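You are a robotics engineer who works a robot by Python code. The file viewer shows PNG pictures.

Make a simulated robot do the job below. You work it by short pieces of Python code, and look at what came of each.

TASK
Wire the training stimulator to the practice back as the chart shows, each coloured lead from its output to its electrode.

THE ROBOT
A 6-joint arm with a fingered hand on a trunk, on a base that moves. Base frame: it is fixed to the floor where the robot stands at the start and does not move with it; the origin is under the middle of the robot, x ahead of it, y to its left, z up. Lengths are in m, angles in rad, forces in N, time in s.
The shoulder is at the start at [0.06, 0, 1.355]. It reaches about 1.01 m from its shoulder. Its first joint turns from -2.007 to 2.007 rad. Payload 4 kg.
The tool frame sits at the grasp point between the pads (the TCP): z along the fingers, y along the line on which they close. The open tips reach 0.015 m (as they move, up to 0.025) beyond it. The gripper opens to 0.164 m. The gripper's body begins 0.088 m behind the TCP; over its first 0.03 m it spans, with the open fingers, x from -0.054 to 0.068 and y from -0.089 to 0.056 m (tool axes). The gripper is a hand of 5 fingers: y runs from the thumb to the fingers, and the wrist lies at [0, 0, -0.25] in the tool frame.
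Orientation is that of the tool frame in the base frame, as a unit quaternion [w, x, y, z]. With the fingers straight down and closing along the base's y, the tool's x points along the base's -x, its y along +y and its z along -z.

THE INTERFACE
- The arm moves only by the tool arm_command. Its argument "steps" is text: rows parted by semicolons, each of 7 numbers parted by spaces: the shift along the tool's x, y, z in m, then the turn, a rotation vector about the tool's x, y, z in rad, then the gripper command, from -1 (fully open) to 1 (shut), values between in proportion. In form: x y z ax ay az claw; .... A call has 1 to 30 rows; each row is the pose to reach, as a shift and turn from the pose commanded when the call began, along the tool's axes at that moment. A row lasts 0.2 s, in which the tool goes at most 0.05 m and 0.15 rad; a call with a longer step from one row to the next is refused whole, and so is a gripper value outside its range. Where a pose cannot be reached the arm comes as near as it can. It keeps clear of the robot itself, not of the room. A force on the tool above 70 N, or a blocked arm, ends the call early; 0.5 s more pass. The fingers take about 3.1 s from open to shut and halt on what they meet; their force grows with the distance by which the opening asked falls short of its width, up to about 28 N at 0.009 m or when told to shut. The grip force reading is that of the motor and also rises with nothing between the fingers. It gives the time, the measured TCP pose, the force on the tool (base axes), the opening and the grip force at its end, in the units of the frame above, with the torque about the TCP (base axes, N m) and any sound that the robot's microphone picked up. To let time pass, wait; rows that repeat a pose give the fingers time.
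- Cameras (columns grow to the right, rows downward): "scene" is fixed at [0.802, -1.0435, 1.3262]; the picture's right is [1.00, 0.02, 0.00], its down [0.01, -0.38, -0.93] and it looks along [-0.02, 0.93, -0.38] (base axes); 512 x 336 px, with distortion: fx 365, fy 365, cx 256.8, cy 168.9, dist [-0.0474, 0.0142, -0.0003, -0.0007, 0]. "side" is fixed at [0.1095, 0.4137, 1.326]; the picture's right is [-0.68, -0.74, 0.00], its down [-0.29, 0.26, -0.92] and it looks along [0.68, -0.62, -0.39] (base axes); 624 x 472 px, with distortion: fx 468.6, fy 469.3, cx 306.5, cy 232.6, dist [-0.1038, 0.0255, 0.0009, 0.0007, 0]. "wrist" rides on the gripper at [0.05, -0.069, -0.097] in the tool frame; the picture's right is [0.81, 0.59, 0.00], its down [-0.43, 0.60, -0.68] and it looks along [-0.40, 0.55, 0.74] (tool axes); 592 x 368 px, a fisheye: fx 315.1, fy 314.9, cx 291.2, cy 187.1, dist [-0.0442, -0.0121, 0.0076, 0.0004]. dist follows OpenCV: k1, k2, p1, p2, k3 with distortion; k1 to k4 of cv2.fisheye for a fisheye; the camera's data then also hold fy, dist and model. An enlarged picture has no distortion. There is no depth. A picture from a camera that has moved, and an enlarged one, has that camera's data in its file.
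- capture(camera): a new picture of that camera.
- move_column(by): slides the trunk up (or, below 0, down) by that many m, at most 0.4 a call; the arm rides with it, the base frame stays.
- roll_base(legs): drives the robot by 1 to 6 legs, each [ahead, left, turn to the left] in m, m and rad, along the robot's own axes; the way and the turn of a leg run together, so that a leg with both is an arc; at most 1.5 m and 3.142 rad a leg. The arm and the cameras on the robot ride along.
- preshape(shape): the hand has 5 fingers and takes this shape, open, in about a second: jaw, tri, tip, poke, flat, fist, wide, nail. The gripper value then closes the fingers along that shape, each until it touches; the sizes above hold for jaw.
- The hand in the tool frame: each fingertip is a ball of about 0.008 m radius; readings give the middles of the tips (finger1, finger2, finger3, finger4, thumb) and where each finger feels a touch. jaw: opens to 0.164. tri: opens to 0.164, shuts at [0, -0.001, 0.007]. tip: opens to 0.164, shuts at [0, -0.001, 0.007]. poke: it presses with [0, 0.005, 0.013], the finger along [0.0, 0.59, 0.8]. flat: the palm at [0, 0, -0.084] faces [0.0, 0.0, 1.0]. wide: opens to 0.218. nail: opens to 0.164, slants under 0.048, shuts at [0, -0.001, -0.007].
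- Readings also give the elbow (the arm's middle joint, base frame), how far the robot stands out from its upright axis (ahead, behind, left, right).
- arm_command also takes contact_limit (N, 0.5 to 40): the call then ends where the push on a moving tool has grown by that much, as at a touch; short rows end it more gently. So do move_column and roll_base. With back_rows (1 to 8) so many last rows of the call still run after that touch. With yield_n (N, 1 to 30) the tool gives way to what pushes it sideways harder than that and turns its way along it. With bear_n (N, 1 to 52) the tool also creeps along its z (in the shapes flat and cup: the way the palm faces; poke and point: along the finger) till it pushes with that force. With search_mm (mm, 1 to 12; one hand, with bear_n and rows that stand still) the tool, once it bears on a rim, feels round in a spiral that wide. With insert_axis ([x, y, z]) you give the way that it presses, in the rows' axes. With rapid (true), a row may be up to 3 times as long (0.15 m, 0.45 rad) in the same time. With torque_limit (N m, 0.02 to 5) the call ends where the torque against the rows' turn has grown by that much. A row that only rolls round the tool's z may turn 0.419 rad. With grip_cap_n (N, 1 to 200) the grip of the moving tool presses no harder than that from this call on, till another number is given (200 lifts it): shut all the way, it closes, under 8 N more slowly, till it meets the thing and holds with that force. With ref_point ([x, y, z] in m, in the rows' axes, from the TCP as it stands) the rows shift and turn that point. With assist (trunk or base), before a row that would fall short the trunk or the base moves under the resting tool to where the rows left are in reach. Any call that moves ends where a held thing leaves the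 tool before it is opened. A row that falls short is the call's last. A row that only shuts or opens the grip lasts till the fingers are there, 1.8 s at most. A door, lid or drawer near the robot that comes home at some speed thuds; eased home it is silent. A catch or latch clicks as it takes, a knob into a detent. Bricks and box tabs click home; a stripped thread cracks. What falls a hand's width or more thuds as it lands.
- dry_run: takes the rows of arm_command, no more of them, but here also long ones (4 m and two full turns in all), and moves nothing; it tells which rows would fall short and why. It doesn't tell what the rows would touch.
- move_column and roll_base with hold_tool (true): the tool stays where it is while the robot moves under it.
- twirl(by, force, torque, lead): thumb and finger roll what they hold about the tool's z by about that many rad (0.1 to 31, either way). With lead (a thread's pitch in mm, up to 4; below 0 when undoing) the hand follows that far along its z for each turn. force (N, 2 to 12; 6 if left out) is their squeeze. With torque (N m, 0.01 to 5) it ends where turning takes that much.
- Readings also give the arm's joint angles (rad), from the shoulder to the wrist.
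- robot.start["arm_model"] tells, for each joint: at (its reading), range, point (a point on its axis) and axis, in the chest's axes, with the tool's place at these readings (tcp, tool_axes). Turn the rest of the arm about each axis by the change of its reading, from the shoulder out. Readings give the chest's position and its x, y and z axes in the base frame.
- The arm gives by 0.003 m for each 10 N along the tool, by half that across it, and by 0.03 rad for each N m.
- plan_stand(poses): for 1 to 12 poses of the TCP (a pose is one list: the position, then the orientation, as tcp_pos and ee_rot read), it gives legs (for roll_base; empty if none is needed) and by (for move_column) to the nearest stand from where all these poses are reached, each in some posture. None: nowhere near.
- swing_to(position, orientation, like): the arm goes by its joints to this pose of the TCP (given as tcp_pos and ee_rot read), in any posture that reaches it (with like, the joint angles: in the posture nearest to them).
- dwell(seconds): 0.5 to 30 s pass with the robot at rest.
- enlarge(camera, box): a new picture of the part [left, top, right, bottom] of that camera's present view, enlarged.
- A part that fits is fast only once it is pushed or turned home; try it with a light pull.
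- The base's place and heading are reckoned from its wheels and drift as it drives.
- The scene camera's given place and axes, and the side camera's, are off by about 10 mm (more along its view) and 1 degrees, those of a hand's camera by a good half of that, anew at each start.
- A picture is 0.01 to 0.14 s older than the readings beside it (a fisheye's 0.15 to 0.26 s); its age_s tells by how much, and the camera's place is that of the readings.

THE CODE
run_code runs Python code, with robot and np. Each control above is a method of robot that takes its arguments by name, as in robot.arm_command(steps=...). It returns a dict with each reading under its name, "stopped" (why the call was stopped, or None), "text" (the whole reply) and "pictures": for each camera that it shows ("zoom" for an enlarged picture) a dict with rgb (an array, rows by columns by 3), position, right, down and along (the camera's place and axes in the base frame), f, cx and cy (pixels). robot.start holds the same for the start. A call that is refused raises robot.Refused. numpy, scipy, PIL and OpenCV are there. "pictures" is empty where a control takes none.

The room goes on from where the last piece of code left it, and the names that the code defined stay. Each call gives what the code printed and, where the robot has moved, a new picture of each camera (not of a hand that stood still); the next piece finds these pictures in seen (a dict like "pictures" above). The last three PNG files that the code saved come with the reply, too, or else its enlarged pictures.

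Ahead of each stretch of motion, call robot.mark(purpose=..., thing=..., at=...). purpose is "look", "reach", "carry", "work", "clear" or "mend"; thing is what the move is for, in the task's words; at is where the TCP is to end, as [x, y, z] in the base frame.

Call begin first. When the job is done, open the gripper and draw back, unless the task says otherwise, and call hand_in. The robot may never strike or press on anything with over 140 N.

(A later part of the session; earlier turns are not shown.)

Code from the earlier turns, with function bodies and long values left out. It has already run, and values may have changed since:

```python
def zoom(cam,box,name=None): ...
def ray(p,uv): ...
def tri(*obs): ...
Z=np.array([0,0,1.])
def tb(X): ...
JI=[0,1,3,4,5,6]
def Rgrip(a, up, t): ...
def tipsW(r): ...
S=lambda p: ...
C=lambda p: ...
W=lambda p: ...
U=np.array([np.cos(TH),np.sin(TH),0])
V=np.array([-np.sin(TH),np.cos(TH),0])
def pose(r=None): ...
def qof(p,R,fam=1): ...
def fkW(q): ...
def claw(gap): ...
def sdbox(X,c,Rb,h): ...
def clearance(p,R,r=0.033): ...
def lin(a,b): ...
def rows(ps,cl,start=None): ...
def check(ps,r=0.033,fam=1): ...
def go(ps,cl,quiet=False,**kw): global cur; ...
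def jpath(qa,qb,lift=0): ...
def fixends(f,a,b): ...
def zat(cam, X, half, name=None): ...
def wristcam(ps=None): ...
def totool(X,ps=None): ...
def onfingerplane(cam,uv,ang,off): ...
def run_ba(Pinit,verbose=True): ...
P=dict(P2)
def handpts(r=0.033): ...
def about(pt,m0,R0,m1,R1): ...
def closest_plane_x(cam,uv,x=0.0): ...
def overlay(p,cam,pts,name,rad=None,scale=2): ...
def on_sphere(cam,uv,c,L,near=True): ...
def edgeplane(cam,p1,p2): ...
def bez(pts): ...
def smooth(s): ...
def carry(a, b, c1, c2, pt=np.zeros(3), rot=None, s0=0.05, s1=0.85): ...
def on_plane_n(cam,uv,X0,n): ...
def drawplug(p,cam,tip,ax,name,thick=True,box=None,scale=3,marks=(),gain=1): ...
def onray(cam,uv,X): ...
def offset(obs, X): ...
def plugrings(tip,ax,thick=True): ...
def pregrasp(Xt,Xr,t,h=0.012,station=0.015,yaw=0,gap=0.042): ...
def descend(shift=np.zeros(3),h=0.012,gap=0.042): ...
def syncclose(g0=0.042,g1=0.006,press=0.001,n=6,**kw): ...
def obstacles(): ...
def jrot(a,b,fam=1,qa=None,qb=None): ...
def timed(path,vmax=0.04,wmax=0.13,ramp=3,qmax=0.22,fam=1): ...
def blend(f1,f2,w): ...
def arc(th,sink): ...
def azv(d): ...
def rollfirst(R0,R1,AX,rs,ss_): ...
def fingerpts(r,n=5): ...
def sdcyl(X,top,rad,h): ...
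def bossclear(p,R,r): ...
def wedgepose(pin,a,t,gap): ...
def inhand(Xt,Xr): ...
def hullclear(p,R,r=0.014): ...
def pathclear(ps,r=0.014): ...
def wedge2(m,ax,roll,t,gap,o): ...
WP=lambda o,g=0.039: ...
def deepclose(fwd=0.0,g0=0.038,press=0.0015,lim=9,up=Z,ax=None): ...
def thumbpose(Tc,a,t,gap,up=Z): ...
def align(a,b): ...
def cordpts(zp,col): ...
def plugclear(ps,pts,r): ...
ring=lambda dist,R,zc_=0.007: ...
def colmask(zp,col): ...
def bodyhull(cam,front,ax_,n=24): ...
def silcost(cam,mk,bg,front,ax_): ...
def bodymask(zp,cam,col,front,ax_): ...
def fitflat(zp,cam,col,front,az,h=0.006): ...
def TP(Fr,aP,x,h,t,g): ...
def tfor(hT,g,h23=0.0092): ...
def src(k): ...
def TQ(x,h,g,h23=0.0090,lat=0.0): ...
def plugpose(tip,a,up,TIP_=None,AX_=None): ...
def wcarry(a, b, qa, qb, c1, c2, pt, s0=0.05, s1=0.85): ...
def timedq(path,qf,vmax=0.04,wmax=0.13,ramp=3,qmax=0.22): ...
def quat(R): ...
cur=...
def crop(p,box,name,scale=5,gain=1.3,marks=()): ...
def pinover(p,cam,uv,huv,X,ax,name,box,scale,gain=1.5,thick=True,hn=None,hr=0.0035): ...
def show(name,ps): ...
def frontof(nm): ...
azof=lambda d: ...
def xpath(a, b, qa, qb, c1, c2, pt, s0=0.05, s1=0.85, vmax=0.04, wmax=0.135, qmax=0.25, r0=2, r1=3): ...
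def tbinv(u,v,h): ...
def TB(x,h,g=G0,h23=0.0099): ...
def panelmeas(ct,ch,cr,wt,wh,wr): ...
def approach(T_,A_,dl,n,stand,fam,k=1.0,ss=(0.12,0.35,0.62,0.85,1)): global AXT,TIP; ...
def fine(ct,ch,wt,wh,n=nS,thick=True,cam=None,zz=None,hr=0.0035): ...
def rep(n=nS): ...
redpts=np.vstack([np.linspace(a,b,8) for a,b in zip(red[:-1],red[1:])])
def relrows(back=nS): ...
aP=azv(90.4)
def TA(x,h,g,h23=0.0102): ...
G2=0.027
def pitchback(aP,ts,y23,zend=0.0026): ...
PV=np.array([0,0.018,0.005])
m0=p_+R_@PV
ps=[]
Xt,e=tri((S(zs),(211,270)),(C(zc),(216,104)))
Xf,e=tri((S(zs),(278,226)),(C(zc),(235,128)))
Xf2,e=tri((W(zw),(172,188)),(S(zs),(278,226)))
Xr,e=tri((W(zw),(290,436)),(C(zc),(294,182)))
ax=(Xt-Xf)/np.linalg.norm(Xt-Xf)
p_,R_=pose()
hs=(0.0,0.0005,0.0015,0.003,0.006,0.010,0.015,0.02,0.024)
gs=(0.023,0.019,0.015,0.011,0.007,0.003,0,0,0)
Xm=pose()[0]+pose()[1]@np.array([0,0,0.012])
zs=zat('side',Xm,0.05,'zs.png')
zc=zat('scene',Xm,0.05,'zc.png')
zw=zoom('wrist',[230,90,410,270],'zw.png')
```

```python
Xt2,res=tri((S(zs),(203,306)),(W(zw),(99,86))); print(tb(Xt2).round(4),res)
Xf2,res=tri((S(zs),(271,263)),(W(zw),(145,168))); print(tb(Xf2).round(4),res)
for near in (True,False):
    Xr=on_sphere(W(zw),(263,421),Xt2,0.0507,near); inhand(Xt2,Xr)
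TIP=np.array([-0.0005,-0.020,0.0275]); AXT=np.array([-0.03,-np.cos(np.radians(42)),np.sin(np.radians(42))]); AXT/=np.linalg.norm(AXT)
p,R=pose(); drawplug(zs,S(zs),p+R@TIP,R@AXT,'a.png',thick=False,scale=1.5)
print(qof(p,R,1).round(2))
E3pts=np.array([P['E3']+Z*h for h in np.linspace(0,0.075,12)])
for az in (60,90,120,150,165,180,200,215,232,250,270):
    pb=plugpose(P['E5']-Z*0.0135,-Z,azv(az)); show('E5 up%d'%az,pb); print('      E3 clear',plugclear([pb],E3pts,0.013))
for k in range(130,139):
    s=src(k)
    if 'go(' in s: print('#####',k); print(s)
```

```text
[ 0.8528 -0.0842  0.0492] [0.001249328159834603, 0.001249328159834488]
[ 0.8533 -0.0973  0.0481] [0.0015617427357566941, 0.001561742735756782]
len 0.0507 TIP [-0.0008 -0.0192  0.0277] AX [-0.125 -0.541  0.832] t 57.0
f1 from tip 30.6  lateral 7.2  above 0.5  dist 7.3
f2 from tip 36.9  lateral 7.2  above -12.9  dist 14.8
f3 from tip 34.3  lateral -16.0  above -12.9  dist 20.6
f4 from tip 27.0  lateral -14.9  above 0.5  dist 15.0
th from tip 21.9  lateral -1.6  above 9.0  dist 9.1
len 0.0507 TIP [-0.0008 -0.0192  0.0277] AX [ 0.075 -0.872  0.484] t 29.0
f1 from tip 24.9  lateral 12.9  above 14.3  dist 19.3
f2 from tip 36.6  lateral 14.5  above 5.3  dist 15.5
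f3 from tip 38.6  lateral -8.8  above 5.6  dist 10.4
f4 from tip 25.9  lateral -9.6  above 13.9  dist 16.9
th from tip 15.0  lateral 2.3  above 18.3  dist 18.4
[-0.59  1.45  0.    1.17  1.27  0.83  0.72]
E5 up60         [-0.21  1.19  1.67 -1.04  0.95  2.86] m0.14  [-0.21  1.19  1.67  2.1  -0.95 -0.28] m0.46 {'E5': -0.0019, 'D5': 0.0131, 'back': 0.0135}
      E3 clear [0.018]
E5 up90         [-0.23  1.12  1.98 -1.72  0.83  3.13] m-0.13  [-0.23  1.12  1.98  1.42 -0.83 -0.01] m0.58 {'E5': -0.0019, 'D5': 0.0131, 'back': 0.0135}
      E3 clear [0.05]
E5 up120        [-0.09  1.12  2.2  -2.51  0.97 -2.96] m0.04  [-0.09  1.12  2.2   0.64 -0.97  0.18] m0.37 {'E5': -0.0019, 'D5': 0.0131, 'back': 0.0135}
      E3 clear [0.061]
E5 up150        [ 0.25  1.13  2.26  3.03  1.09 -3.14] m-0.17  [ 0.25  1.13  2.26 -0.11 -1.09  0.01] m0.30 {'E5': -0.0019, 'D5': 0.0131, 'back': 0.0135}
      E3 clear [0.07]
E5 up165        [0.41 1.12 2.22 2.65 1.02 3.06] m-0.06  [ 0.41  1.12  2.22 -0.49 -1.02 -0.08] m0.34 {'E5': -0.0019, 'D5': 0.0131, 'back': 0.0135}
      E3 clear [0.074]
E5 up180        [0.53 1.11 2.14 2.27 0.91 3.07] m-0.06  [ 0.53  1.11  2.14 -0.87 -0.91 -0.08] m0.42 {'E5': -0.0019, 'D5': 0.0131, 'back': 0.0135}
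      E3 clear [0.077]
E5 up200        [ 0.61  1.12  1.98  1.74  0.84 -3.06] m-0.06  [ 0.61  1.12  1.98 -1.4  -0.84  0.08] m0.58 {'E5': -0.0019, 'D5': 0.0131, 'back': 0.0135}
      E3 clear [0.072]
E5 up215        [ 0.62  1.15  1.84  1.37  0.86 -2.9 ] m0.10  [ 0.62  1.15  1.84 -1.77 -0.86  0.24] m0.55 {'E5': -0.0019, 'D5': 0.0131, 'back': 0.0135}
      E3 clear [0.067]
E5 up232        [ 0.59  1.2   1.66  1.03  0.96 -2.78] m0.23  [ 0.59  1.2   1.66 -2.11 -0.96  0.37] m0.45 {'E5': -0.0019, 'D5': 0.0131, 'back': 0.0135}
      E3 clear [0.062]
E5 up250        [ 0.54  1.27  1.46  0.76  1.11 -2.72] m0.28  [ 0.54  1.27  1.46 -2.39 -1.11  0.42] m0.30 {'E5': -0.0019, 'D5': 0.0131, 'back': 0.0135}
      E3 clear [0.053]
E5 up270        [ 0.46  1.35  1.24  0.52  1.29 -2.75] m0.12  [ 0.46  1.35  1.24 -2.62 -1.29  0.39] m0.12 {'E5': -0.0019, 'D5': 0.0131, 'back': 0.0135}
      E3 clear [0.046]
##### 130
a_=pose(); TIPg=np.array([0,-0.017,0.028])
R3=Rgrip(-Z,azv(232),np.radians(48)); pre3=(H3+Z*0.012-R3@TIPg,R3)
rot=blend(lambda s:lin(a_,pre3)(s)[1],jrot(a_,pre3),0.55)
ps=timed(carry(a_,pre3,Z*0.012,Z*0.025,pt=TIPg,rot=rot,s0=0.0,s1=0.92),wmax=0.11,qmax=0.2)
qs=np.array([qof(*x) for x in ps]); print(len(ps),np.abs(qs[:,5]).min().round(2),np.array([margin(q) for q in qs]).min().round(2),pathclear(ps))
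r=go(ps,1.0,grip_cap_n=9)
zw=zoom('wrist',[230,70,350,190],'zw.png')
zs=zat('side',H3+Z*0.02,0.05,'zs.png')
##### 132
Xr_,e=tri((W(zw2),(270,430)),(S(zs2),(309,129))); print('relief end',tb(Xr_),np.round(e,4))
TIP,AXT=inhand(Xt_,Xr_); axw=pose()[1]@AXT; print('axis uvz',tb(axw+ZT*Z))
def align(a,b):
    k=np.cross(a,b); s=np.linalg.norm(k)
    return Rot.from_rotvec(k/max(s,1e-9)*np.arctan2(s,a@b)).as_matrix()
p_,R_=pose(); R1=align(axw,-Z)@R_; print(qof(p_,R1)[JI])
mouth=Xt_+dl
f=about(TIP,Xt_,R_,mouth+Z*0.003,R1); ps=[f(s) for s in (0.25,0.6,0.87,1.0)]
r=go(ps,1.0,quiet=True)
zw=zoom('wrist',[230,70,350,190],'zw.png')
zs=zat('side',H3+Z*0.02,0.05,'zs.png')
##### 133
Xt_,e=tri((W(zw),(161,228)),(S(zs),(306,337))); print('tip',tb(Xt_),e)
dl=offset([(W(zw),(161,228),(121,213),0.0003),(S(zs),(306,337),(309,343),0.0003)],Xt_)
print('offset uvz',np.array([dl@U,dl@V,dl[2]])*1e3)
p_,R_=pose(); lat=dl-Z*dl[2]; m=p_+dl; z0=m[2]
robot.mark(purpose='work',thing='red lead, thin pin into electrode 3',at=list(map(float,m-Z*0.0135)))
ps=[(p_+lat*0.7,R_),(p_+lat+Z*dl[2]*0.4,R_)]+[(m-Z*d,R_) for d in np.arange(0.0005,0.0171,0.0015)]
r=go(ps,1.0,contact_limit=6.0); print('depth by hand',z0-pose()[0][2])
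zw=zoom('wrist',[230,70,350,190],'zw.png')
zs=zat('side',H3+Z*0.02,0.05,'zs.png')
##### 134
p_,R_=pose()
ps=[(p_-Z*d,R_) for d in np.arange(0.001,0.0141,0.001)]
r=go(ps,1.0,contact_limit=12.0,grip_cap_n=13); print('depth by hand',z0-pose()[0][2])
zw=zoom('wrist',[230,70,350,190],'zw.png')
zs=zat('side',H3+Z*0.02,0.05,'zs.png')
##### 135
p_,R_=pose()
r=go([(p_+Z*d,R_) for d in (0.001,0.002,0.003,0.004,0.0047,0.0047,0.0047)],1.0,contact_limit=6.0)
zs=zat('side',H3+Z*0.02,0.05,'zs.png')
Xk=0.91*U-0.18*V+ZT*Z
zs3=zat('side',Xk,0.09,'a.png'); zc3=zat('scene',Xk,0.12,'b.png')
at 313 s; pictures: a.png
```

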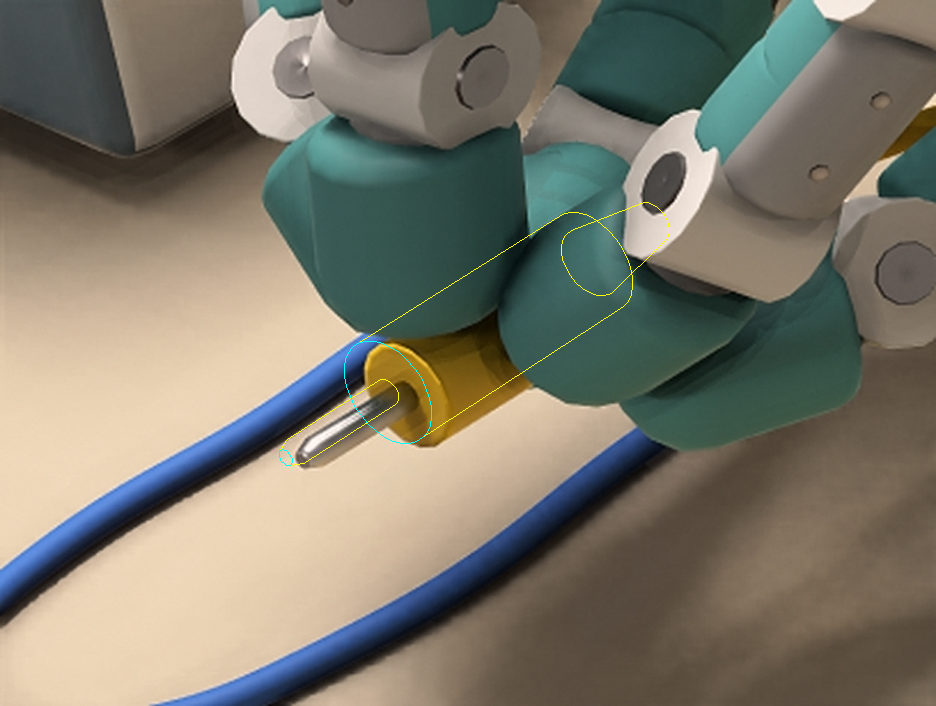

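```python
Xa=tbinv(0.73,-0.56,0.06)
za=zat('side',Xa,0.2,'zs2.png'); zb=zat('scene',Xa,0.2,'zc2.png')
```

```text
at 313 s; pictures: zs2.png, zc2.png
```

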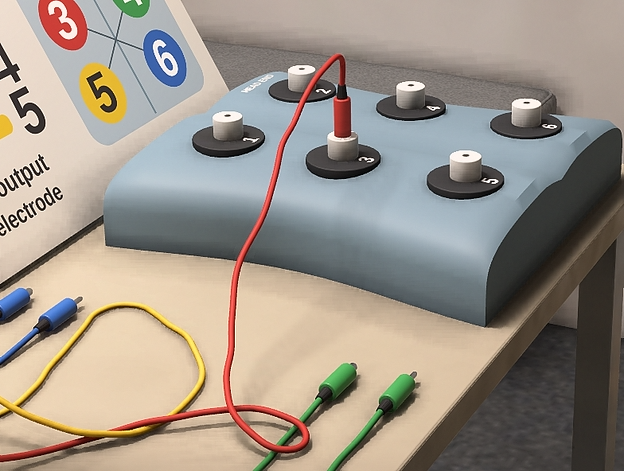

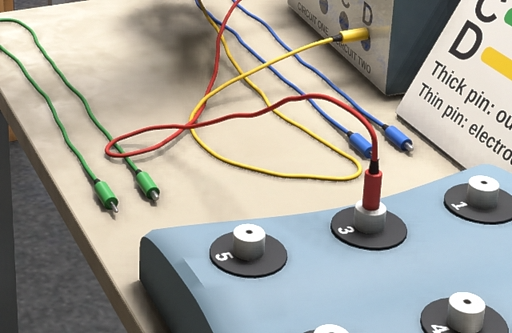

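```python
def trace(za,zb,curve,pts):
    curve=np.array(curve,float); dense=np.vstack([np.linspace(a,b,25) for a,b in zip(curve[:-1],curve[1:])]); out=[]
    for uv in pts:
        best=min((tri((S(za),d),(C(zb),uv)) for d in dense),key=lambda x:x[1][0]); out.append(best[0]); print(tb(best[0]).round(3),round(best[1][0],4),end='; ')
    print(); return np.array(out)
arch=trace(za,zb,[(341,85),(342,62),(335,56),(315,80),(297,112),(278,160),(265,210),(240,260),(232,320),(228,380),(232,410)],[(375,140),(360,115),(335,100),(305,97),(270,105),(235,117),(200,125)])
arch=np.vstack([[P['E3'],P['E3']+Z*0.04],arch]); archpts=np.vstack([np.linspace(a,b,8) for a,b in zip(arch[:-1],arch[1:])])
H5=P['E5']; pa=pose(); pb=plugpose(H5+Z*0.016,-Z,azv(236)); qa=qof(*pa,1); qb=qof(*pb,1); print(qb.round(2))
ps,Q=xpath(pa,pb,qa,qb,Z*0.17-U*0.13-V*0.06,Z*0.13+V*0.15-U*0.04,TIP,0.0,0.95,vmax=0.045,wmax=0.145,r0=1,r1=2)
print(len(ps))
pc=plugclear(ps,archpts,0.013); pc2=plugclear(ps,redpts,0.013)
for (p,R),q,c,c2 in zip(ps,Q,pc,pc2): print(tb(p+R@TIP).round(3),'ax',np.round([R@AXT@U,R@AXT@V,R@AXT@Z],2),q[JI].round(2),hullclear(p,R),c,c2)
```

```text
[ 0.763 -0.675  0.137] 0.0; [ 0.76  -0.658  0.148] 0.0002; [ 0.75  -0.641  0.154] 0.0; [ 0.755 -0.59   0.131] 0.0; [ 0.749 -0.546  0.104] 0.0002; [ 0.745 -0.492  0.066] 0.0001; [ 0.73  -0.453  0.041] 0.0002; 
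[ 0.58  1.14  0.    1.67  0.95  1.01 -2.74]
22
[ 0.84  -0.091  0.067] ax [-0.08  0.99  0.07] [-0.59  1.38  1.26  1.26  0.84  0.66] {} 0.215 0.032
[ 0.815 -0.111  0.097] ax [-0.2   0.98  0.05] [-0.56  1.27  1.42  1.25  0.84  0.48] {} 0.222 0.054
[ 0.794 -0.134  0.119] ax [-0.31  0.95  0.03] [-0.53  1.18  1.53  1.23  0.85  0.31] {} 0.213 0.077
[ 0.777 -0.158  0.136] ax [-0.4   0.91  0.01] [-0.49  1.12  1.62  1.22  0.86  0.13] {} 0.203 0.096
[ 0.762 -0.183  0.149] ax [-0.49  0.87 -0.03] [-0.44  1.06  1.7   1.2   0.87 -0.05] {} 0.192 0.113
[ 0.749 -0.208  0.16 ] ax [-0.57  0.82 -0.08] [-0.39  1.02  1.76  1.18  0.88 -0.22] {} 0.18 0.13
[ 0.736 -0.235  0.169] ax [-0.63  0.77 -0.13] [-0.34  0.98  1.82  1.17  0.89 -0.41] {} 0.169 0.144
[ 0.725 -0.262  0.176] ax [-0.68  0.71 -0.2 ] [-0.28  0.94  1.87  1.15  0.9  -0.59] {} 0.16 0.154
[ 0.715 -0.29   0.181] ax [-0.71  0.66 -0.27] [-0.22  0.91  1.91  1.13  0.91 -0.77] {} 0.153 0.163
[ 0.705 -0.319  0.185] ax [-0.72  0.6  -0.35] [-0.15  0.89  1.95  1.11  0.92 -0.96] {} 0.146 0.173
[ 0.696 -0.349  0.187] ax [-0.71  0.55 -0.43] [-0.08  0.87  1.98  1.1   0.93 -1.14] {} 0.136 0.185
[ 0.688 -0.379  0.188] ax [-0.69  0.5  -0.52] [-0.01  0.86  2.    1.08  0.94 -1.33] {} 0.123 0.197
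[ 0.681 -0.41   0.188] ax [-0.65  0.45 -0.61] [ 0.07  0.86  2.02  1.06  0.94 -1.52] {} 0.11 0.211
[ 0.675 -0.441  0.185] ax [-0.6  0.4 -0.7] [ 0.15  0.86  2.02  1.05  0.95 -1.7 ] {} 0.099 0.227
[ 0.669 -0.472  0.181] ax [-0.53  0.35 -0.78] [ 0.23  0.87  2.02  1.03  0.96 -1.88] {} 0.09 0.244
[ 0.665 -0.504  0.176] ax [-0.44  0.29 -0.85] [ 0.3   0.88  2.    1.01  0.97 -2.05] {} 0.08 0.262
[ 0.662 -0.536  0.168] ax [-0.35  0.23 -0.91] [ 0.37  0.91  1.97  1.    0.98 -2.22] {} 0.07 0.28
[ 0.66  -0.569  0.158] ax [-0.25  0.17 -0.95] [ 0.44  0.94  1.93  0.98  0.99 -2.39] {} 0.064 0.299
[ 0.66  -0.603  0.144] ax [-0.15  0.11 -0.98] [ 0.49  0.99  1.87  0.97  1.   -2.55] {} 0.061 0.316
[ 0.662 -0.639  0.125] ax [-0.04  0.04 -1.  ] [ 0.55  1.05  1.78  0.95  1.   -2.7 ] {} 0.058 0.334
[ 0.666 -0.662  0.109] ax [-0.01  0.01 -1.  ] [ 0.57  1.11  1.71  0.95  1.01 -2.74] {} 0.058 0.345
[ 0.669 -0.674  0.099] ax [ 0.  0. -1.] [ 0.58  1.14  1.67  0.95  1.01 -2.74] {} 0.061 0.351
at 313 s; pictures: none, as the robot has not moved
```

```python
robot.mark(purpose='carry',thing='yellow lead, thin pin to electrode 5',at=list(map(float,pb[0])))
r=go(ps,1.0,grip_cap_n=8.5)
zw=zoom('wrist',[220,50,400,230],'zw.png')
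zs=zat('side',H5+Z*0.03,0.065,'zs.png')
za=zat('side',tbinv(0.77,-0.45,0.05),0.28,'zs2.png')
```

```text
time: 318.4
tcp_pos: [0.8679, -0.3903, 0.9335]
ee_rot: [0.03, 0.102, 0.908, 0.406]
ft_force: [0.1, 0.3, -0.4]
wrist_torque: [-0.02, -0.01, 0.0]
finger_gap: 0.0243
grip_force: 8.8
shape: jaw
fingertips: [[0.0105, -0.0041, 0.0029], [0.0109, 0.0104, 0.0041], [-0.0118, 0.0109, 0.0044], [-0.0103, -0.0046, 0.0034], [0.0003, -0.0129, 0.0023]]
touch: [[0.0061, -0.0018, 0.0045], [0.0054, 0.008, 0.0027], [-0.0078, 0.0085, 0.0024], [-0.0058, -0.0019, 0.004], -]
joint angles: [0.583, 1.133, 0.0, 1.672, 0.944, 1.007, -2.738]
elbow: [0.6916, -0.477, 1.4696]
joints allow a turn about the tool's z of: [5.76, -0.175]
trunk travel left (down, up): [-0.883, 0.107]
robot x, y, heading: [0.3492, -0.2908, -0.01]
stands out: [0.57, 0.328, 0.308, 0.336]
chest position: [0.352, -0.2916, 1.354]
chest axes: [[1.0, -0.0073, -0.0016], [0.0073, 1.0, 0.0003], [0.0016, -0.0003, 1.0]]
at 318 s; pictures: scene, wrist, side, zw.png, zs.png, zs2.png
```

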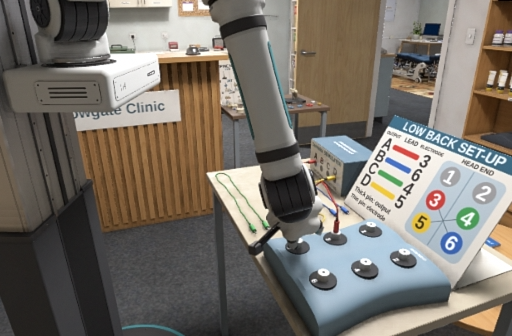

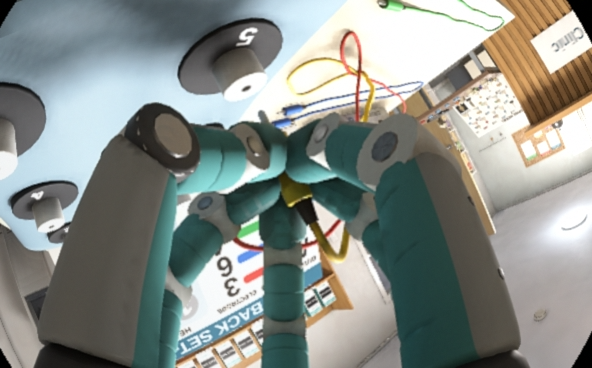

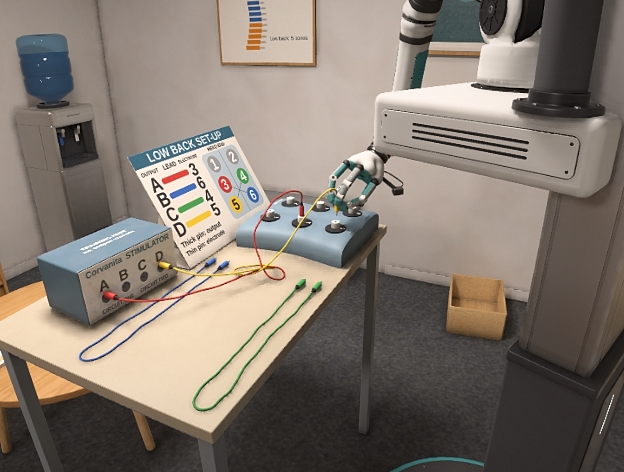

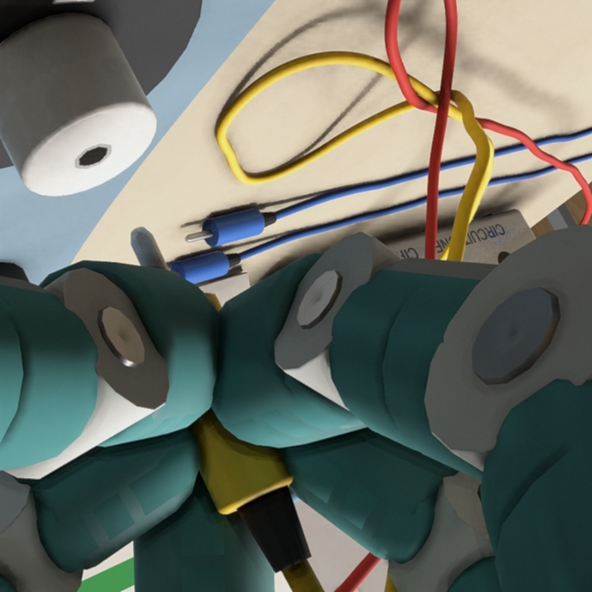

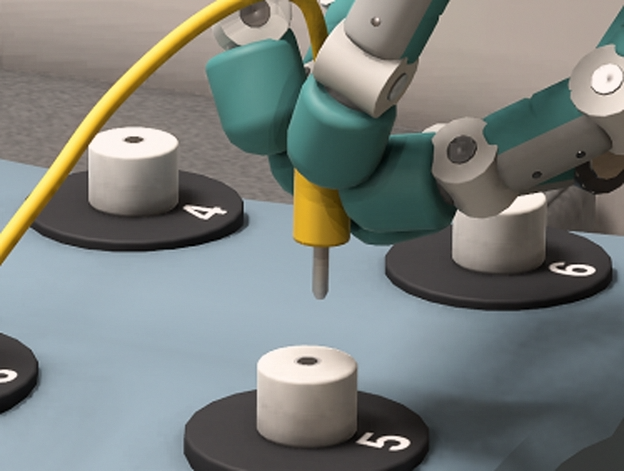

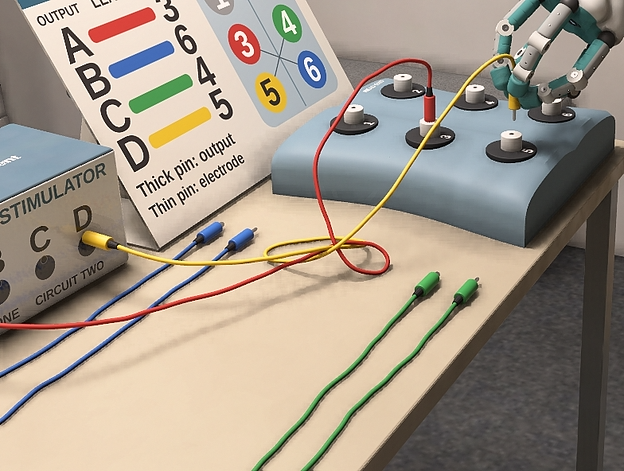

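```python
def elecmeas(st,sh,sf,wt,wh,wr):
    Xt,res=tri((S(zs),st),(W(zw),wt)); print('tip',tb(Xt).round(4),np.round(res,4))
    Xh,res=tri((S(zs),sh),(W(zw),wh)); print('hole',tb(Xh).round(4),np.round(res,4))
    # the axis lies in the plane through each camera, the tip and a second point of the plug
    n1=np.cross(ray(S(zs),st)[1],ray(S(zs),sf)[1]); n2=np.cross(ray(W(zw),wt)[1],ray(W(zw),wr)[1])
    ax=np.cross(n1,n2); ax/=np.linalg.norm(ax); ax=ax if ax[2]<0 else -ax
    print('axis uvz',np.round([ax@U,ax@V,ax@Z],3),'planes at %.0f deg'%np.degrees(np.arccos(abs(n1@n2)/np.linalg.norm(n1)/np.linalg.norm(n2))))
    T_,A_=inhand(Xt,Xt-ax*0.0507)
    dl=offset([(S(zs),st,sh,0.0004),(W(zw),wt,wh,0.0003)],Xt); print('offset uvz',np.round([dl@U,dl@V,dl@Z],4))
    return T_,A_,dl
T_,A_,dl=elecmeas((320,298),(308,361),(322,178),(140,232),(93,156),(297,561))
p,R=pose(); drawplug(zs,S(zs),p+R@T_,R@A_,'a.png',thick=False,scale=1.5); drawplug(zw,W(zw),p+R@T_,R@A_,'b.png',thick=False,scale=1.5)
```

```text
tip [ 0.6669 -0.6751  0.0987] [0.0006 0.0006]
hole [ 0.6694 -0.6744  0.0842] [0.0009 0.0009]
axis uvz [-0.01   0.031 -0.999] planes at 78 deg
len 0.0507 TIP [ 0.0001 -0.0212  0.0292] AX [-0.003 -0.73   0.684] t 43.1
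f1 from tip 30.5  lateral 10.3  above 7.5  dist 12.7
f2 from tip 40.2  lateral 10.6  above -3.3  dist 11.1
f3 from tip 40.3  lateral -12.1  above -3.9  dist 12.7
f4 from tip 29.7  lateral -10.5  above 7.4  dist 12.9
th from tip 24.4  lateral 0.1  above 13.9  dist 13.9
resid mm [np.float64(0.35), np.float64(0.2)] sd mm [0.3362 0.3359 0.2859]
offset uvz [ 0.0025  0.0006 -0.0145]
at 318 s; pictures: a.png, b.png
```

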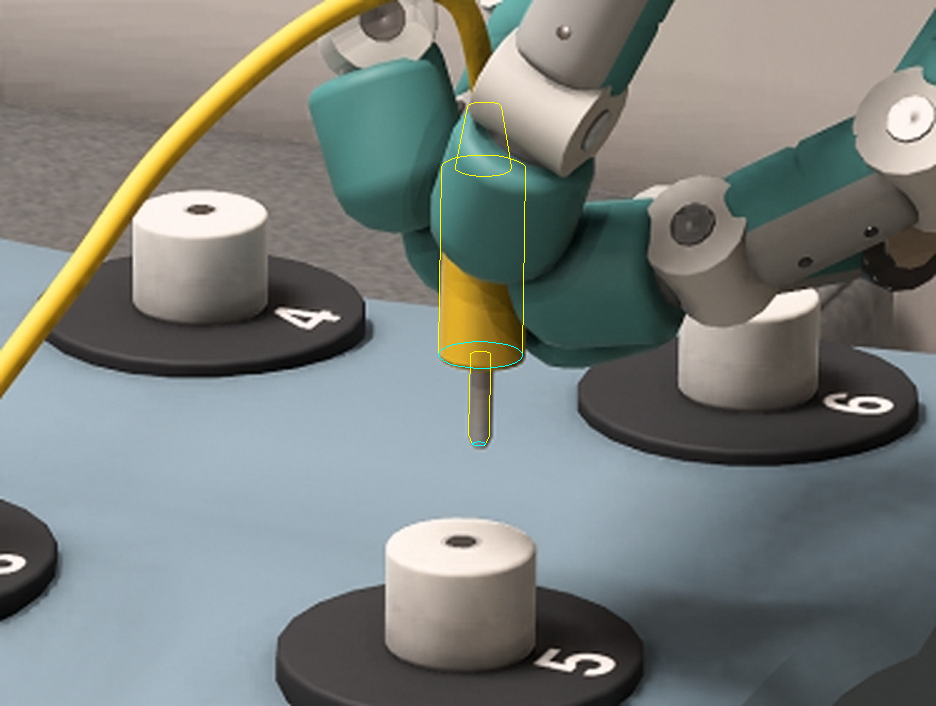

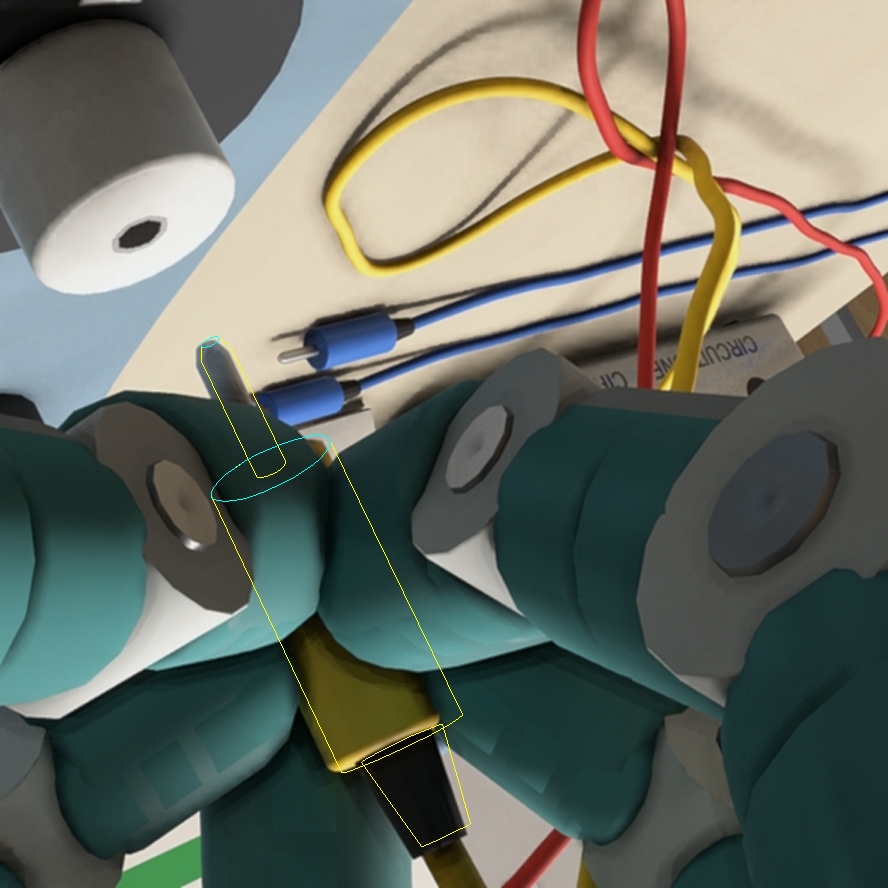

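```python
ps=approach(T_,A_,dl,-Z,0.003,1,ss=(0.2,0.55,0.85,1))
r=go(ps,1.0,quiet=True)
zw=zoom('wrist',[230,70,350,190],'zw.png')
zs=zat('side',H5+Z*0.012,0.035,'zs.png')
print(cur['stopped'],cur['ft_force'])
```

```text
{} [ 0.57  1.14  0.    1.67  0.97  0.97 -2.77] turn 1.8
None [0.5, 0.4, 0.8]
at 320 s; pictures: scene, wrist, side, zw.png, zs.png
```

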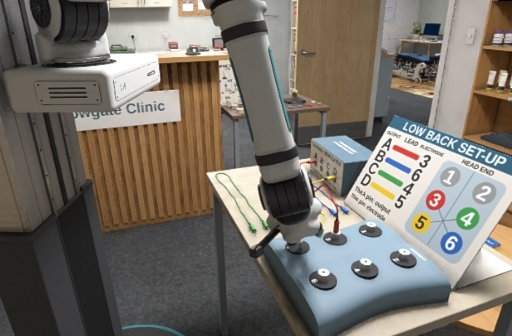

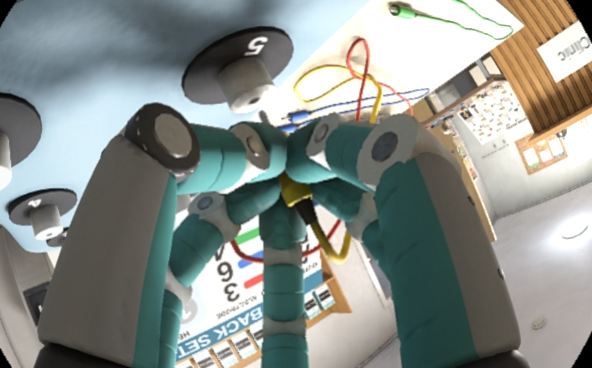

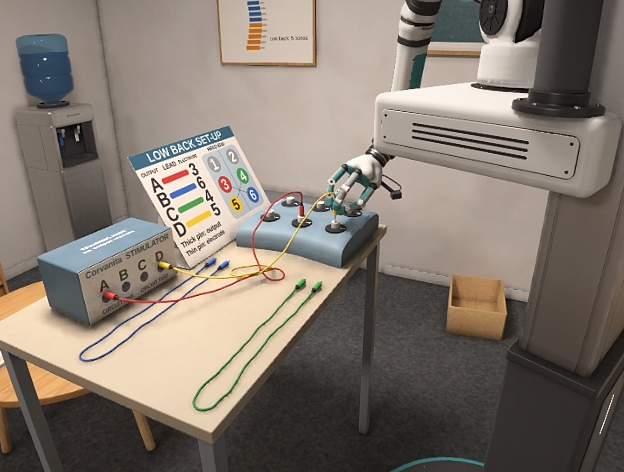

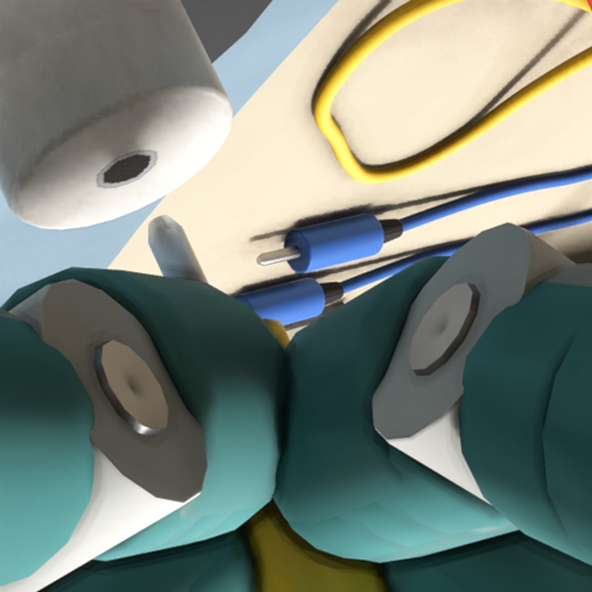

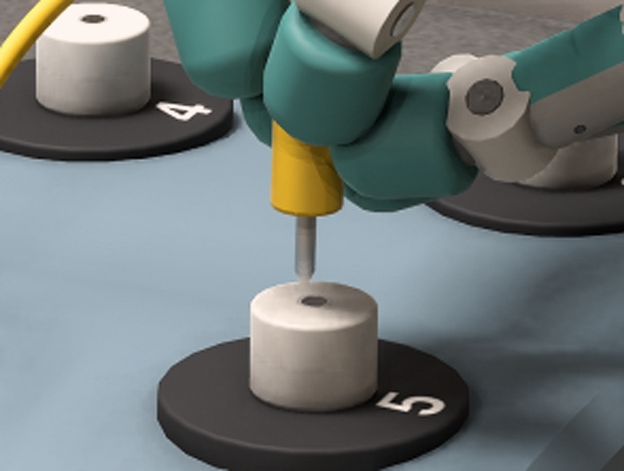

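```python
def fineE(st,sh,wt,wh):
    dl=fine(st,sh,wt,wh,-Z,False,S(zs),zs,0.0027); print('uvz',np.round([dl@U,dl@V,dl@Z],4)); return dl
dl=fineE((305,280),(314,301),(159,220),(127,168))
```

```text
resid mm [np.float64(0.37), np.float64(0.16)] sd mm [0.4961 0.4769 0.3968]
offset [-0.0011 -0.0017 -0.0046]
uvz [-0.0012 -0.0016 -0.0046]
at 320 s; pictures: a.png, b.png
```

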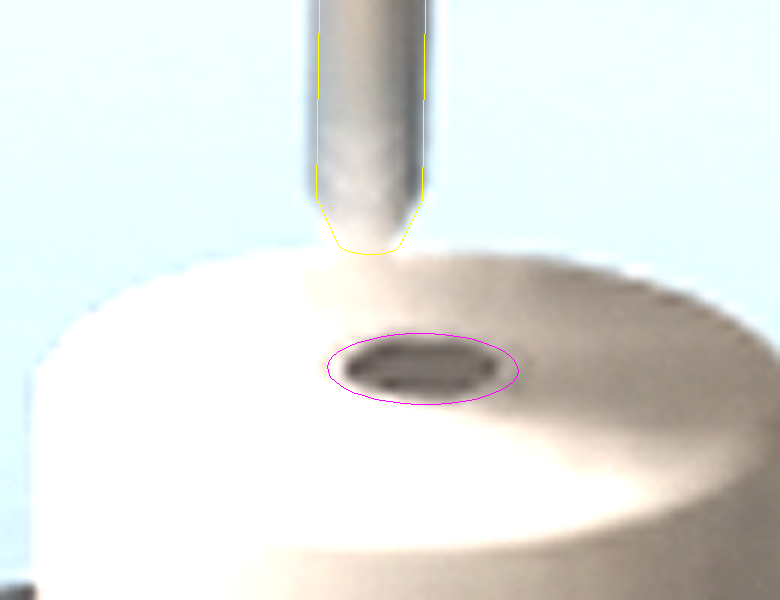

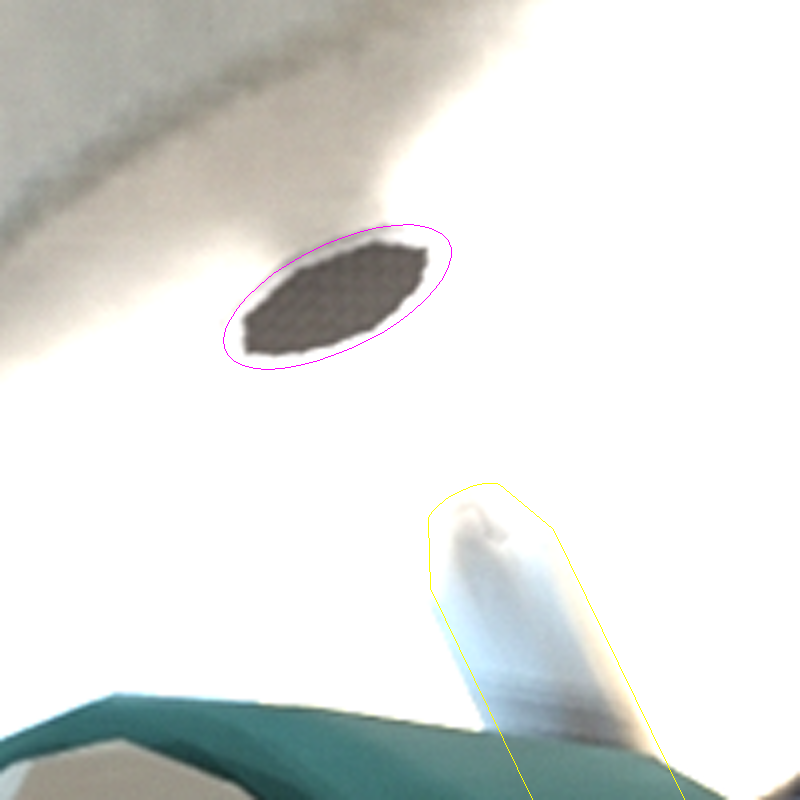

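```python
print('last move error',np.round([(pose()[0]-ps[-1][0])@x for x in (U,V,Z)],4))
p0,R0=pose(); off=dl-Z*dl[2]; D0=-dl[2]
robot.mark(purpose='work',thing='yellow lead, thin pin into electrode 5',at=list(map(float,p0+dl-Z*0.0135)))
ps=[(p0+off-Z*(D0+d),R0) for d in (-0.0035,-0.002,0.0,0.002,0.004,0.006,0.008,0.0095,0.011,0.0125)]
r=go(ps,1.0,contact_limit=4.5); rep(-Z)
zw=zoom('wrist',[230,70,350,190],'zw.png'); zs=zat('side',H5+Z*0.012,0.035,'zs.png')
```

```text
last move error [-0.0003  0.0004  0.    ]
time: 321.9
tcp_pos: [0.8692, -0.3896, 0.9086]
ee_rot: [0.04, 0.098, 0.912, 0.397]
ft_force: [0.3, -1.3, 0.2]
wrist_torque: [-0.02, 0.0, 0.01]
finger_gap: 0.0245
grip_force: 8.2
shape: jaw
fingertips: [[0.0103, -0.0033, 0.0024], [0.0104, 0.0105, 0.0045], [-0.0118, 0.0109, 0.0044], [-0.0114, -0.0042, 0.0025], [0.0003, -0.0129, 0.0023]]
touch: [[0.0064, -0.0029, 0.0044], [0.0064, 0.0089, 0.0032], [-0.006, 0.009, 0.0032], [-0.0063, -0.0019, 0.0046], -]
joint angles: [0.574, 1.18, 0.0, 1.649, 0.976, 0.969, -2.784]
elbow: [0.6927, -0.477, 1.4523]
joints allow a turn about the tool's z of: [5.76, -0.175]
trunk travel left (down, up): [-0.883, 0.107]
robot x, y, heading: [0.3492, -0.2908, -0.01]
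stands out: [0.571, 0.328, 0.308, 0.329]
chest position: [0.352, -0.2916, 1.3539]
chest axes: [[1.0, -0.0073, -0.0016], [0.0073, 1.0, 0.0004], [0.0016, -0.0004, 1.0]]
stopped in row 9: the force on the tool changed by as much as was asked; the commanded pose now lies on the row's line, as far along as the tool got
moved [-0.0003 -0.002  -0.0136] depth 0.0090 F [-0.1 -1.3  0.2]
at 322 s; pictures: scene, wrist, side, zw.png, zs.png
```

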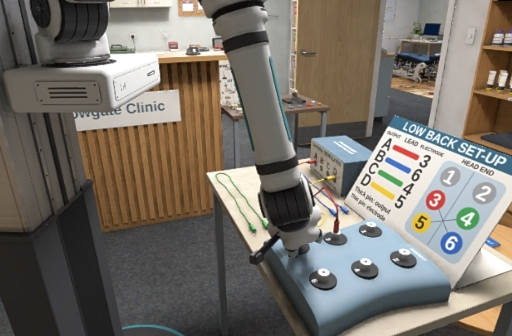

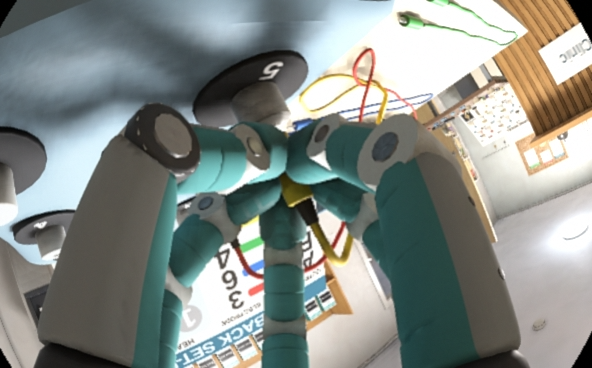

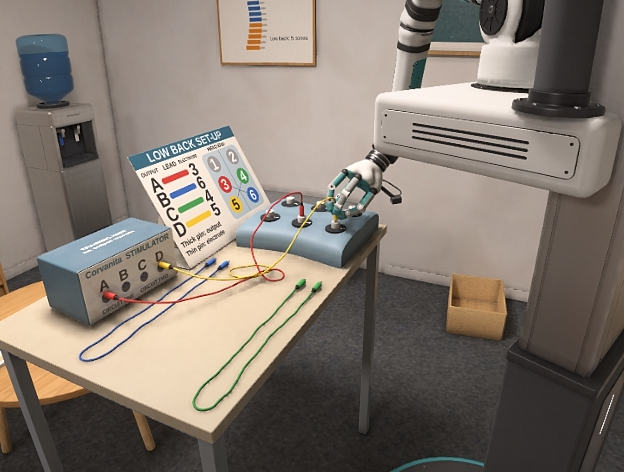

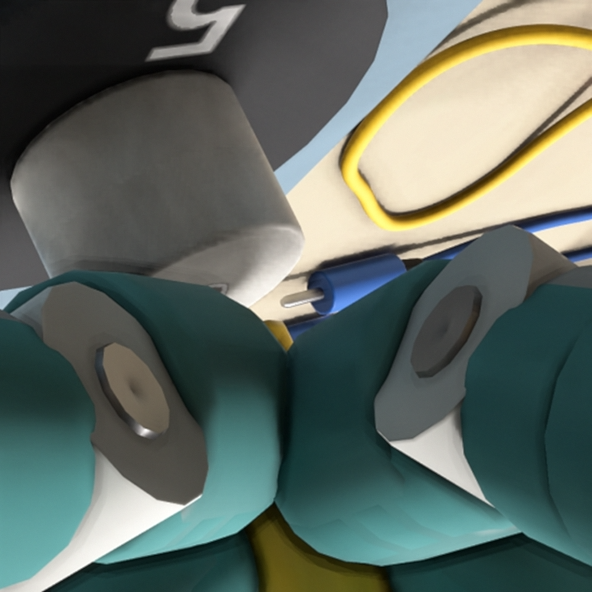

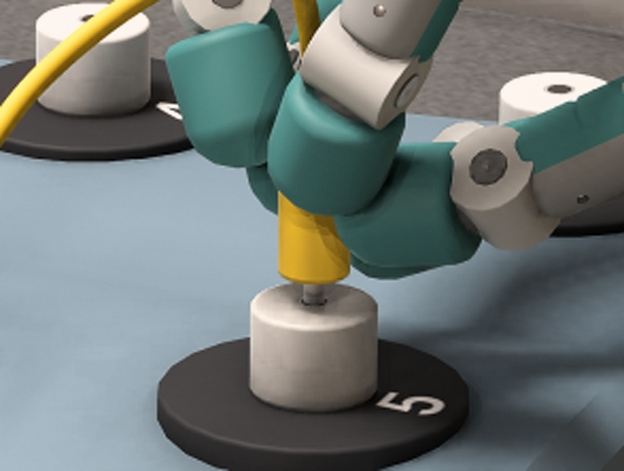

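```python
p1,R1=pose()
ps=[(p1-Z*d,R1) for d in (0.0005,0.002,0.0035,0.005,0.0065,0.008,0.0092,0.010)]
r=go(ps,1.0,contact_limit=12,grip_cap_n=13); rep(-Z)
zs=zat('side',H5+Z*0.012,0.035,'zs.png')
```

```text
time: 324.0
tcp_pos: [0.8691, -0.3886, 0.9055]
ee_rot: [0.039, 0.098, 0.912, 0.397]
ft_force: [-0.5, -0.7, -2.0]
wrist_torque: [-0.07, 0.04, 0.02]
finger_gap: 0.0239
grip_force: 13.5
shape: jaw
fingertips: [[0.0103, -0.0033, 0.0024], [0.0107, 0.0106, 0.0023], [-0.0112, 0.0109, 0.0031], [-0.0102, -0.0038, 0.0017], [-0.0001, -0.0122, 0.0025]]
touch: [[0.0059, -0.0023, 0.0031], [0.0056, 0.0073, 0.0024], [-0.0071, 0.0078, 0.0023], [-0.006, -0.0019, 0.0032], -]
joint angles: [0.574, 1.19, 0.0, 1.644, 0.976, 0.967, -2.786]
elbow: [0.6985, -0.4817, 1.4509]
joints allow a turn about the tool's z of: [5.76, -0.175]
trunk travel left (down, up): [-0.883, 0.107]
robot x, y, heading: [0.3492, -0.2908, -0.01]
stands out: [0.571, 0.328, 0.308, 0.33]
chest position: [0.3522, -0.2918, 1.3538]
chest axes: [[1.0, -0.0073, -0.0018], [0.0073, 1.0, 0.0005], [0.0018, -0.0005, 1.0]]
stopped in row 8: the force on the tool changed by as much as was asked; the commanded pose now lies on the row's line, as far along as the tool got
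moved [-0.0001 -0.001  -0.0167] depth 0.0121 F [-0.7 -0.5 -2. ]
at 324 s; pictures: scene, wrist, side, zs.png
```

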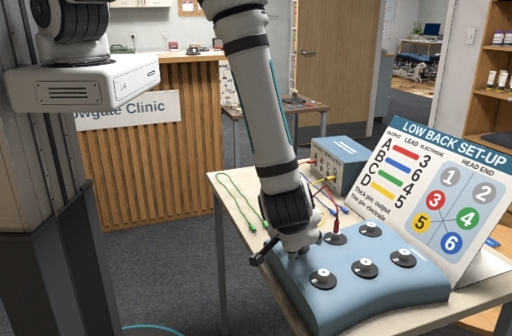

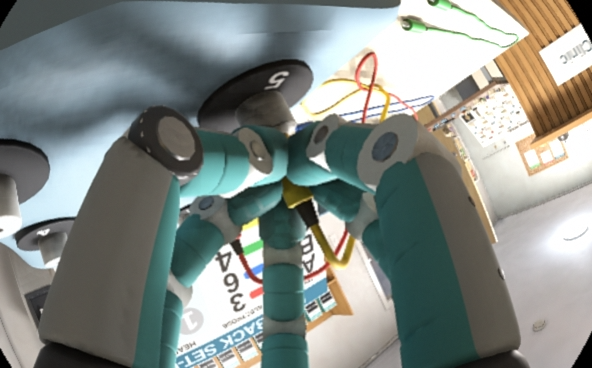

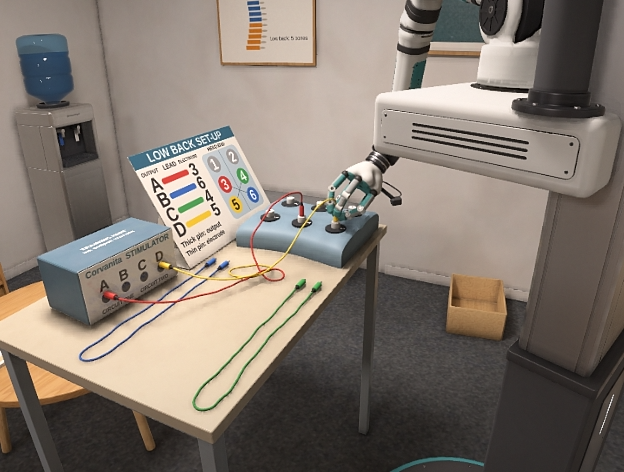

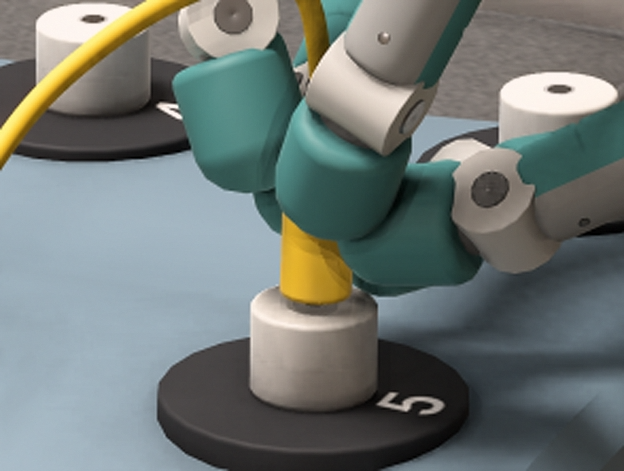

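```python
p1,R1=pose()
ps=[(p1-Z*d,R1) for d in (0.002,0.004,0.0055,0.007,0.0085,0.0095)]
r=go(ps,1.0,contact_limit=19,grip_cap_n=15); rep(-Z)
zs=zat('side',H5+Z*0.012,0.035,'zs.png')
```

```text
time: 325.4
tcp_pos: [0.8696, -0.3885, 0.9006]
ee_rot: [0.041, 0.097, 0.911, 0.399]
ft_force: [-1.8, -0.2, 16.0]
wrist_torque: [0.04, 0.0, -0.01]
finger_gap: 0.0244
grip_force: 15.3
shape: jaw
fingertips: [[0.0095, -0.0023, 0.0006], [0.0107, 0.0106, 0.0023], [-0.0111, 0.0106, 0.0039], [-0.0103, -0.002, 0.0013], [-0.0001, -0.0108, 0.0012]]
touch: [[0.0062, -0.0022, 0.0043], [0.0062, 0.0076, 0.0024], [-0.007, 0.0087, 0.0021], [-0.0055, -0.0022, 0.0036], -]
joint angles: [0.574, 1.204, 0.0, 1.63, 0.979, 0.967, -2.791]
elbow: [0.6986, -0.4817, 1.447]
joints allow a turn about the tool's z of: [5.76, -0.175]
trunk travel left (down, up): [-0.883, 0.107]
robot x, y, heading: [0.3491, -0.2908, -0.01]
stands out: [0.571, 0.328, 0.308, 0.33]
chest position: [0.3524, -0.2919, 1.3544]
chest axes: [[1.0, -0.0073, -0.0004], [0.0073, 1.0, 0.0004], [0.0004, -0.0004, 1.0]]
heard: snap
moved [ 0.0004 -0.0011 -0.0216] depth 0.0170 F [-1.8  0.3 16. ]
at 325 s; pictures: scene, wrist, side, zs.png
```

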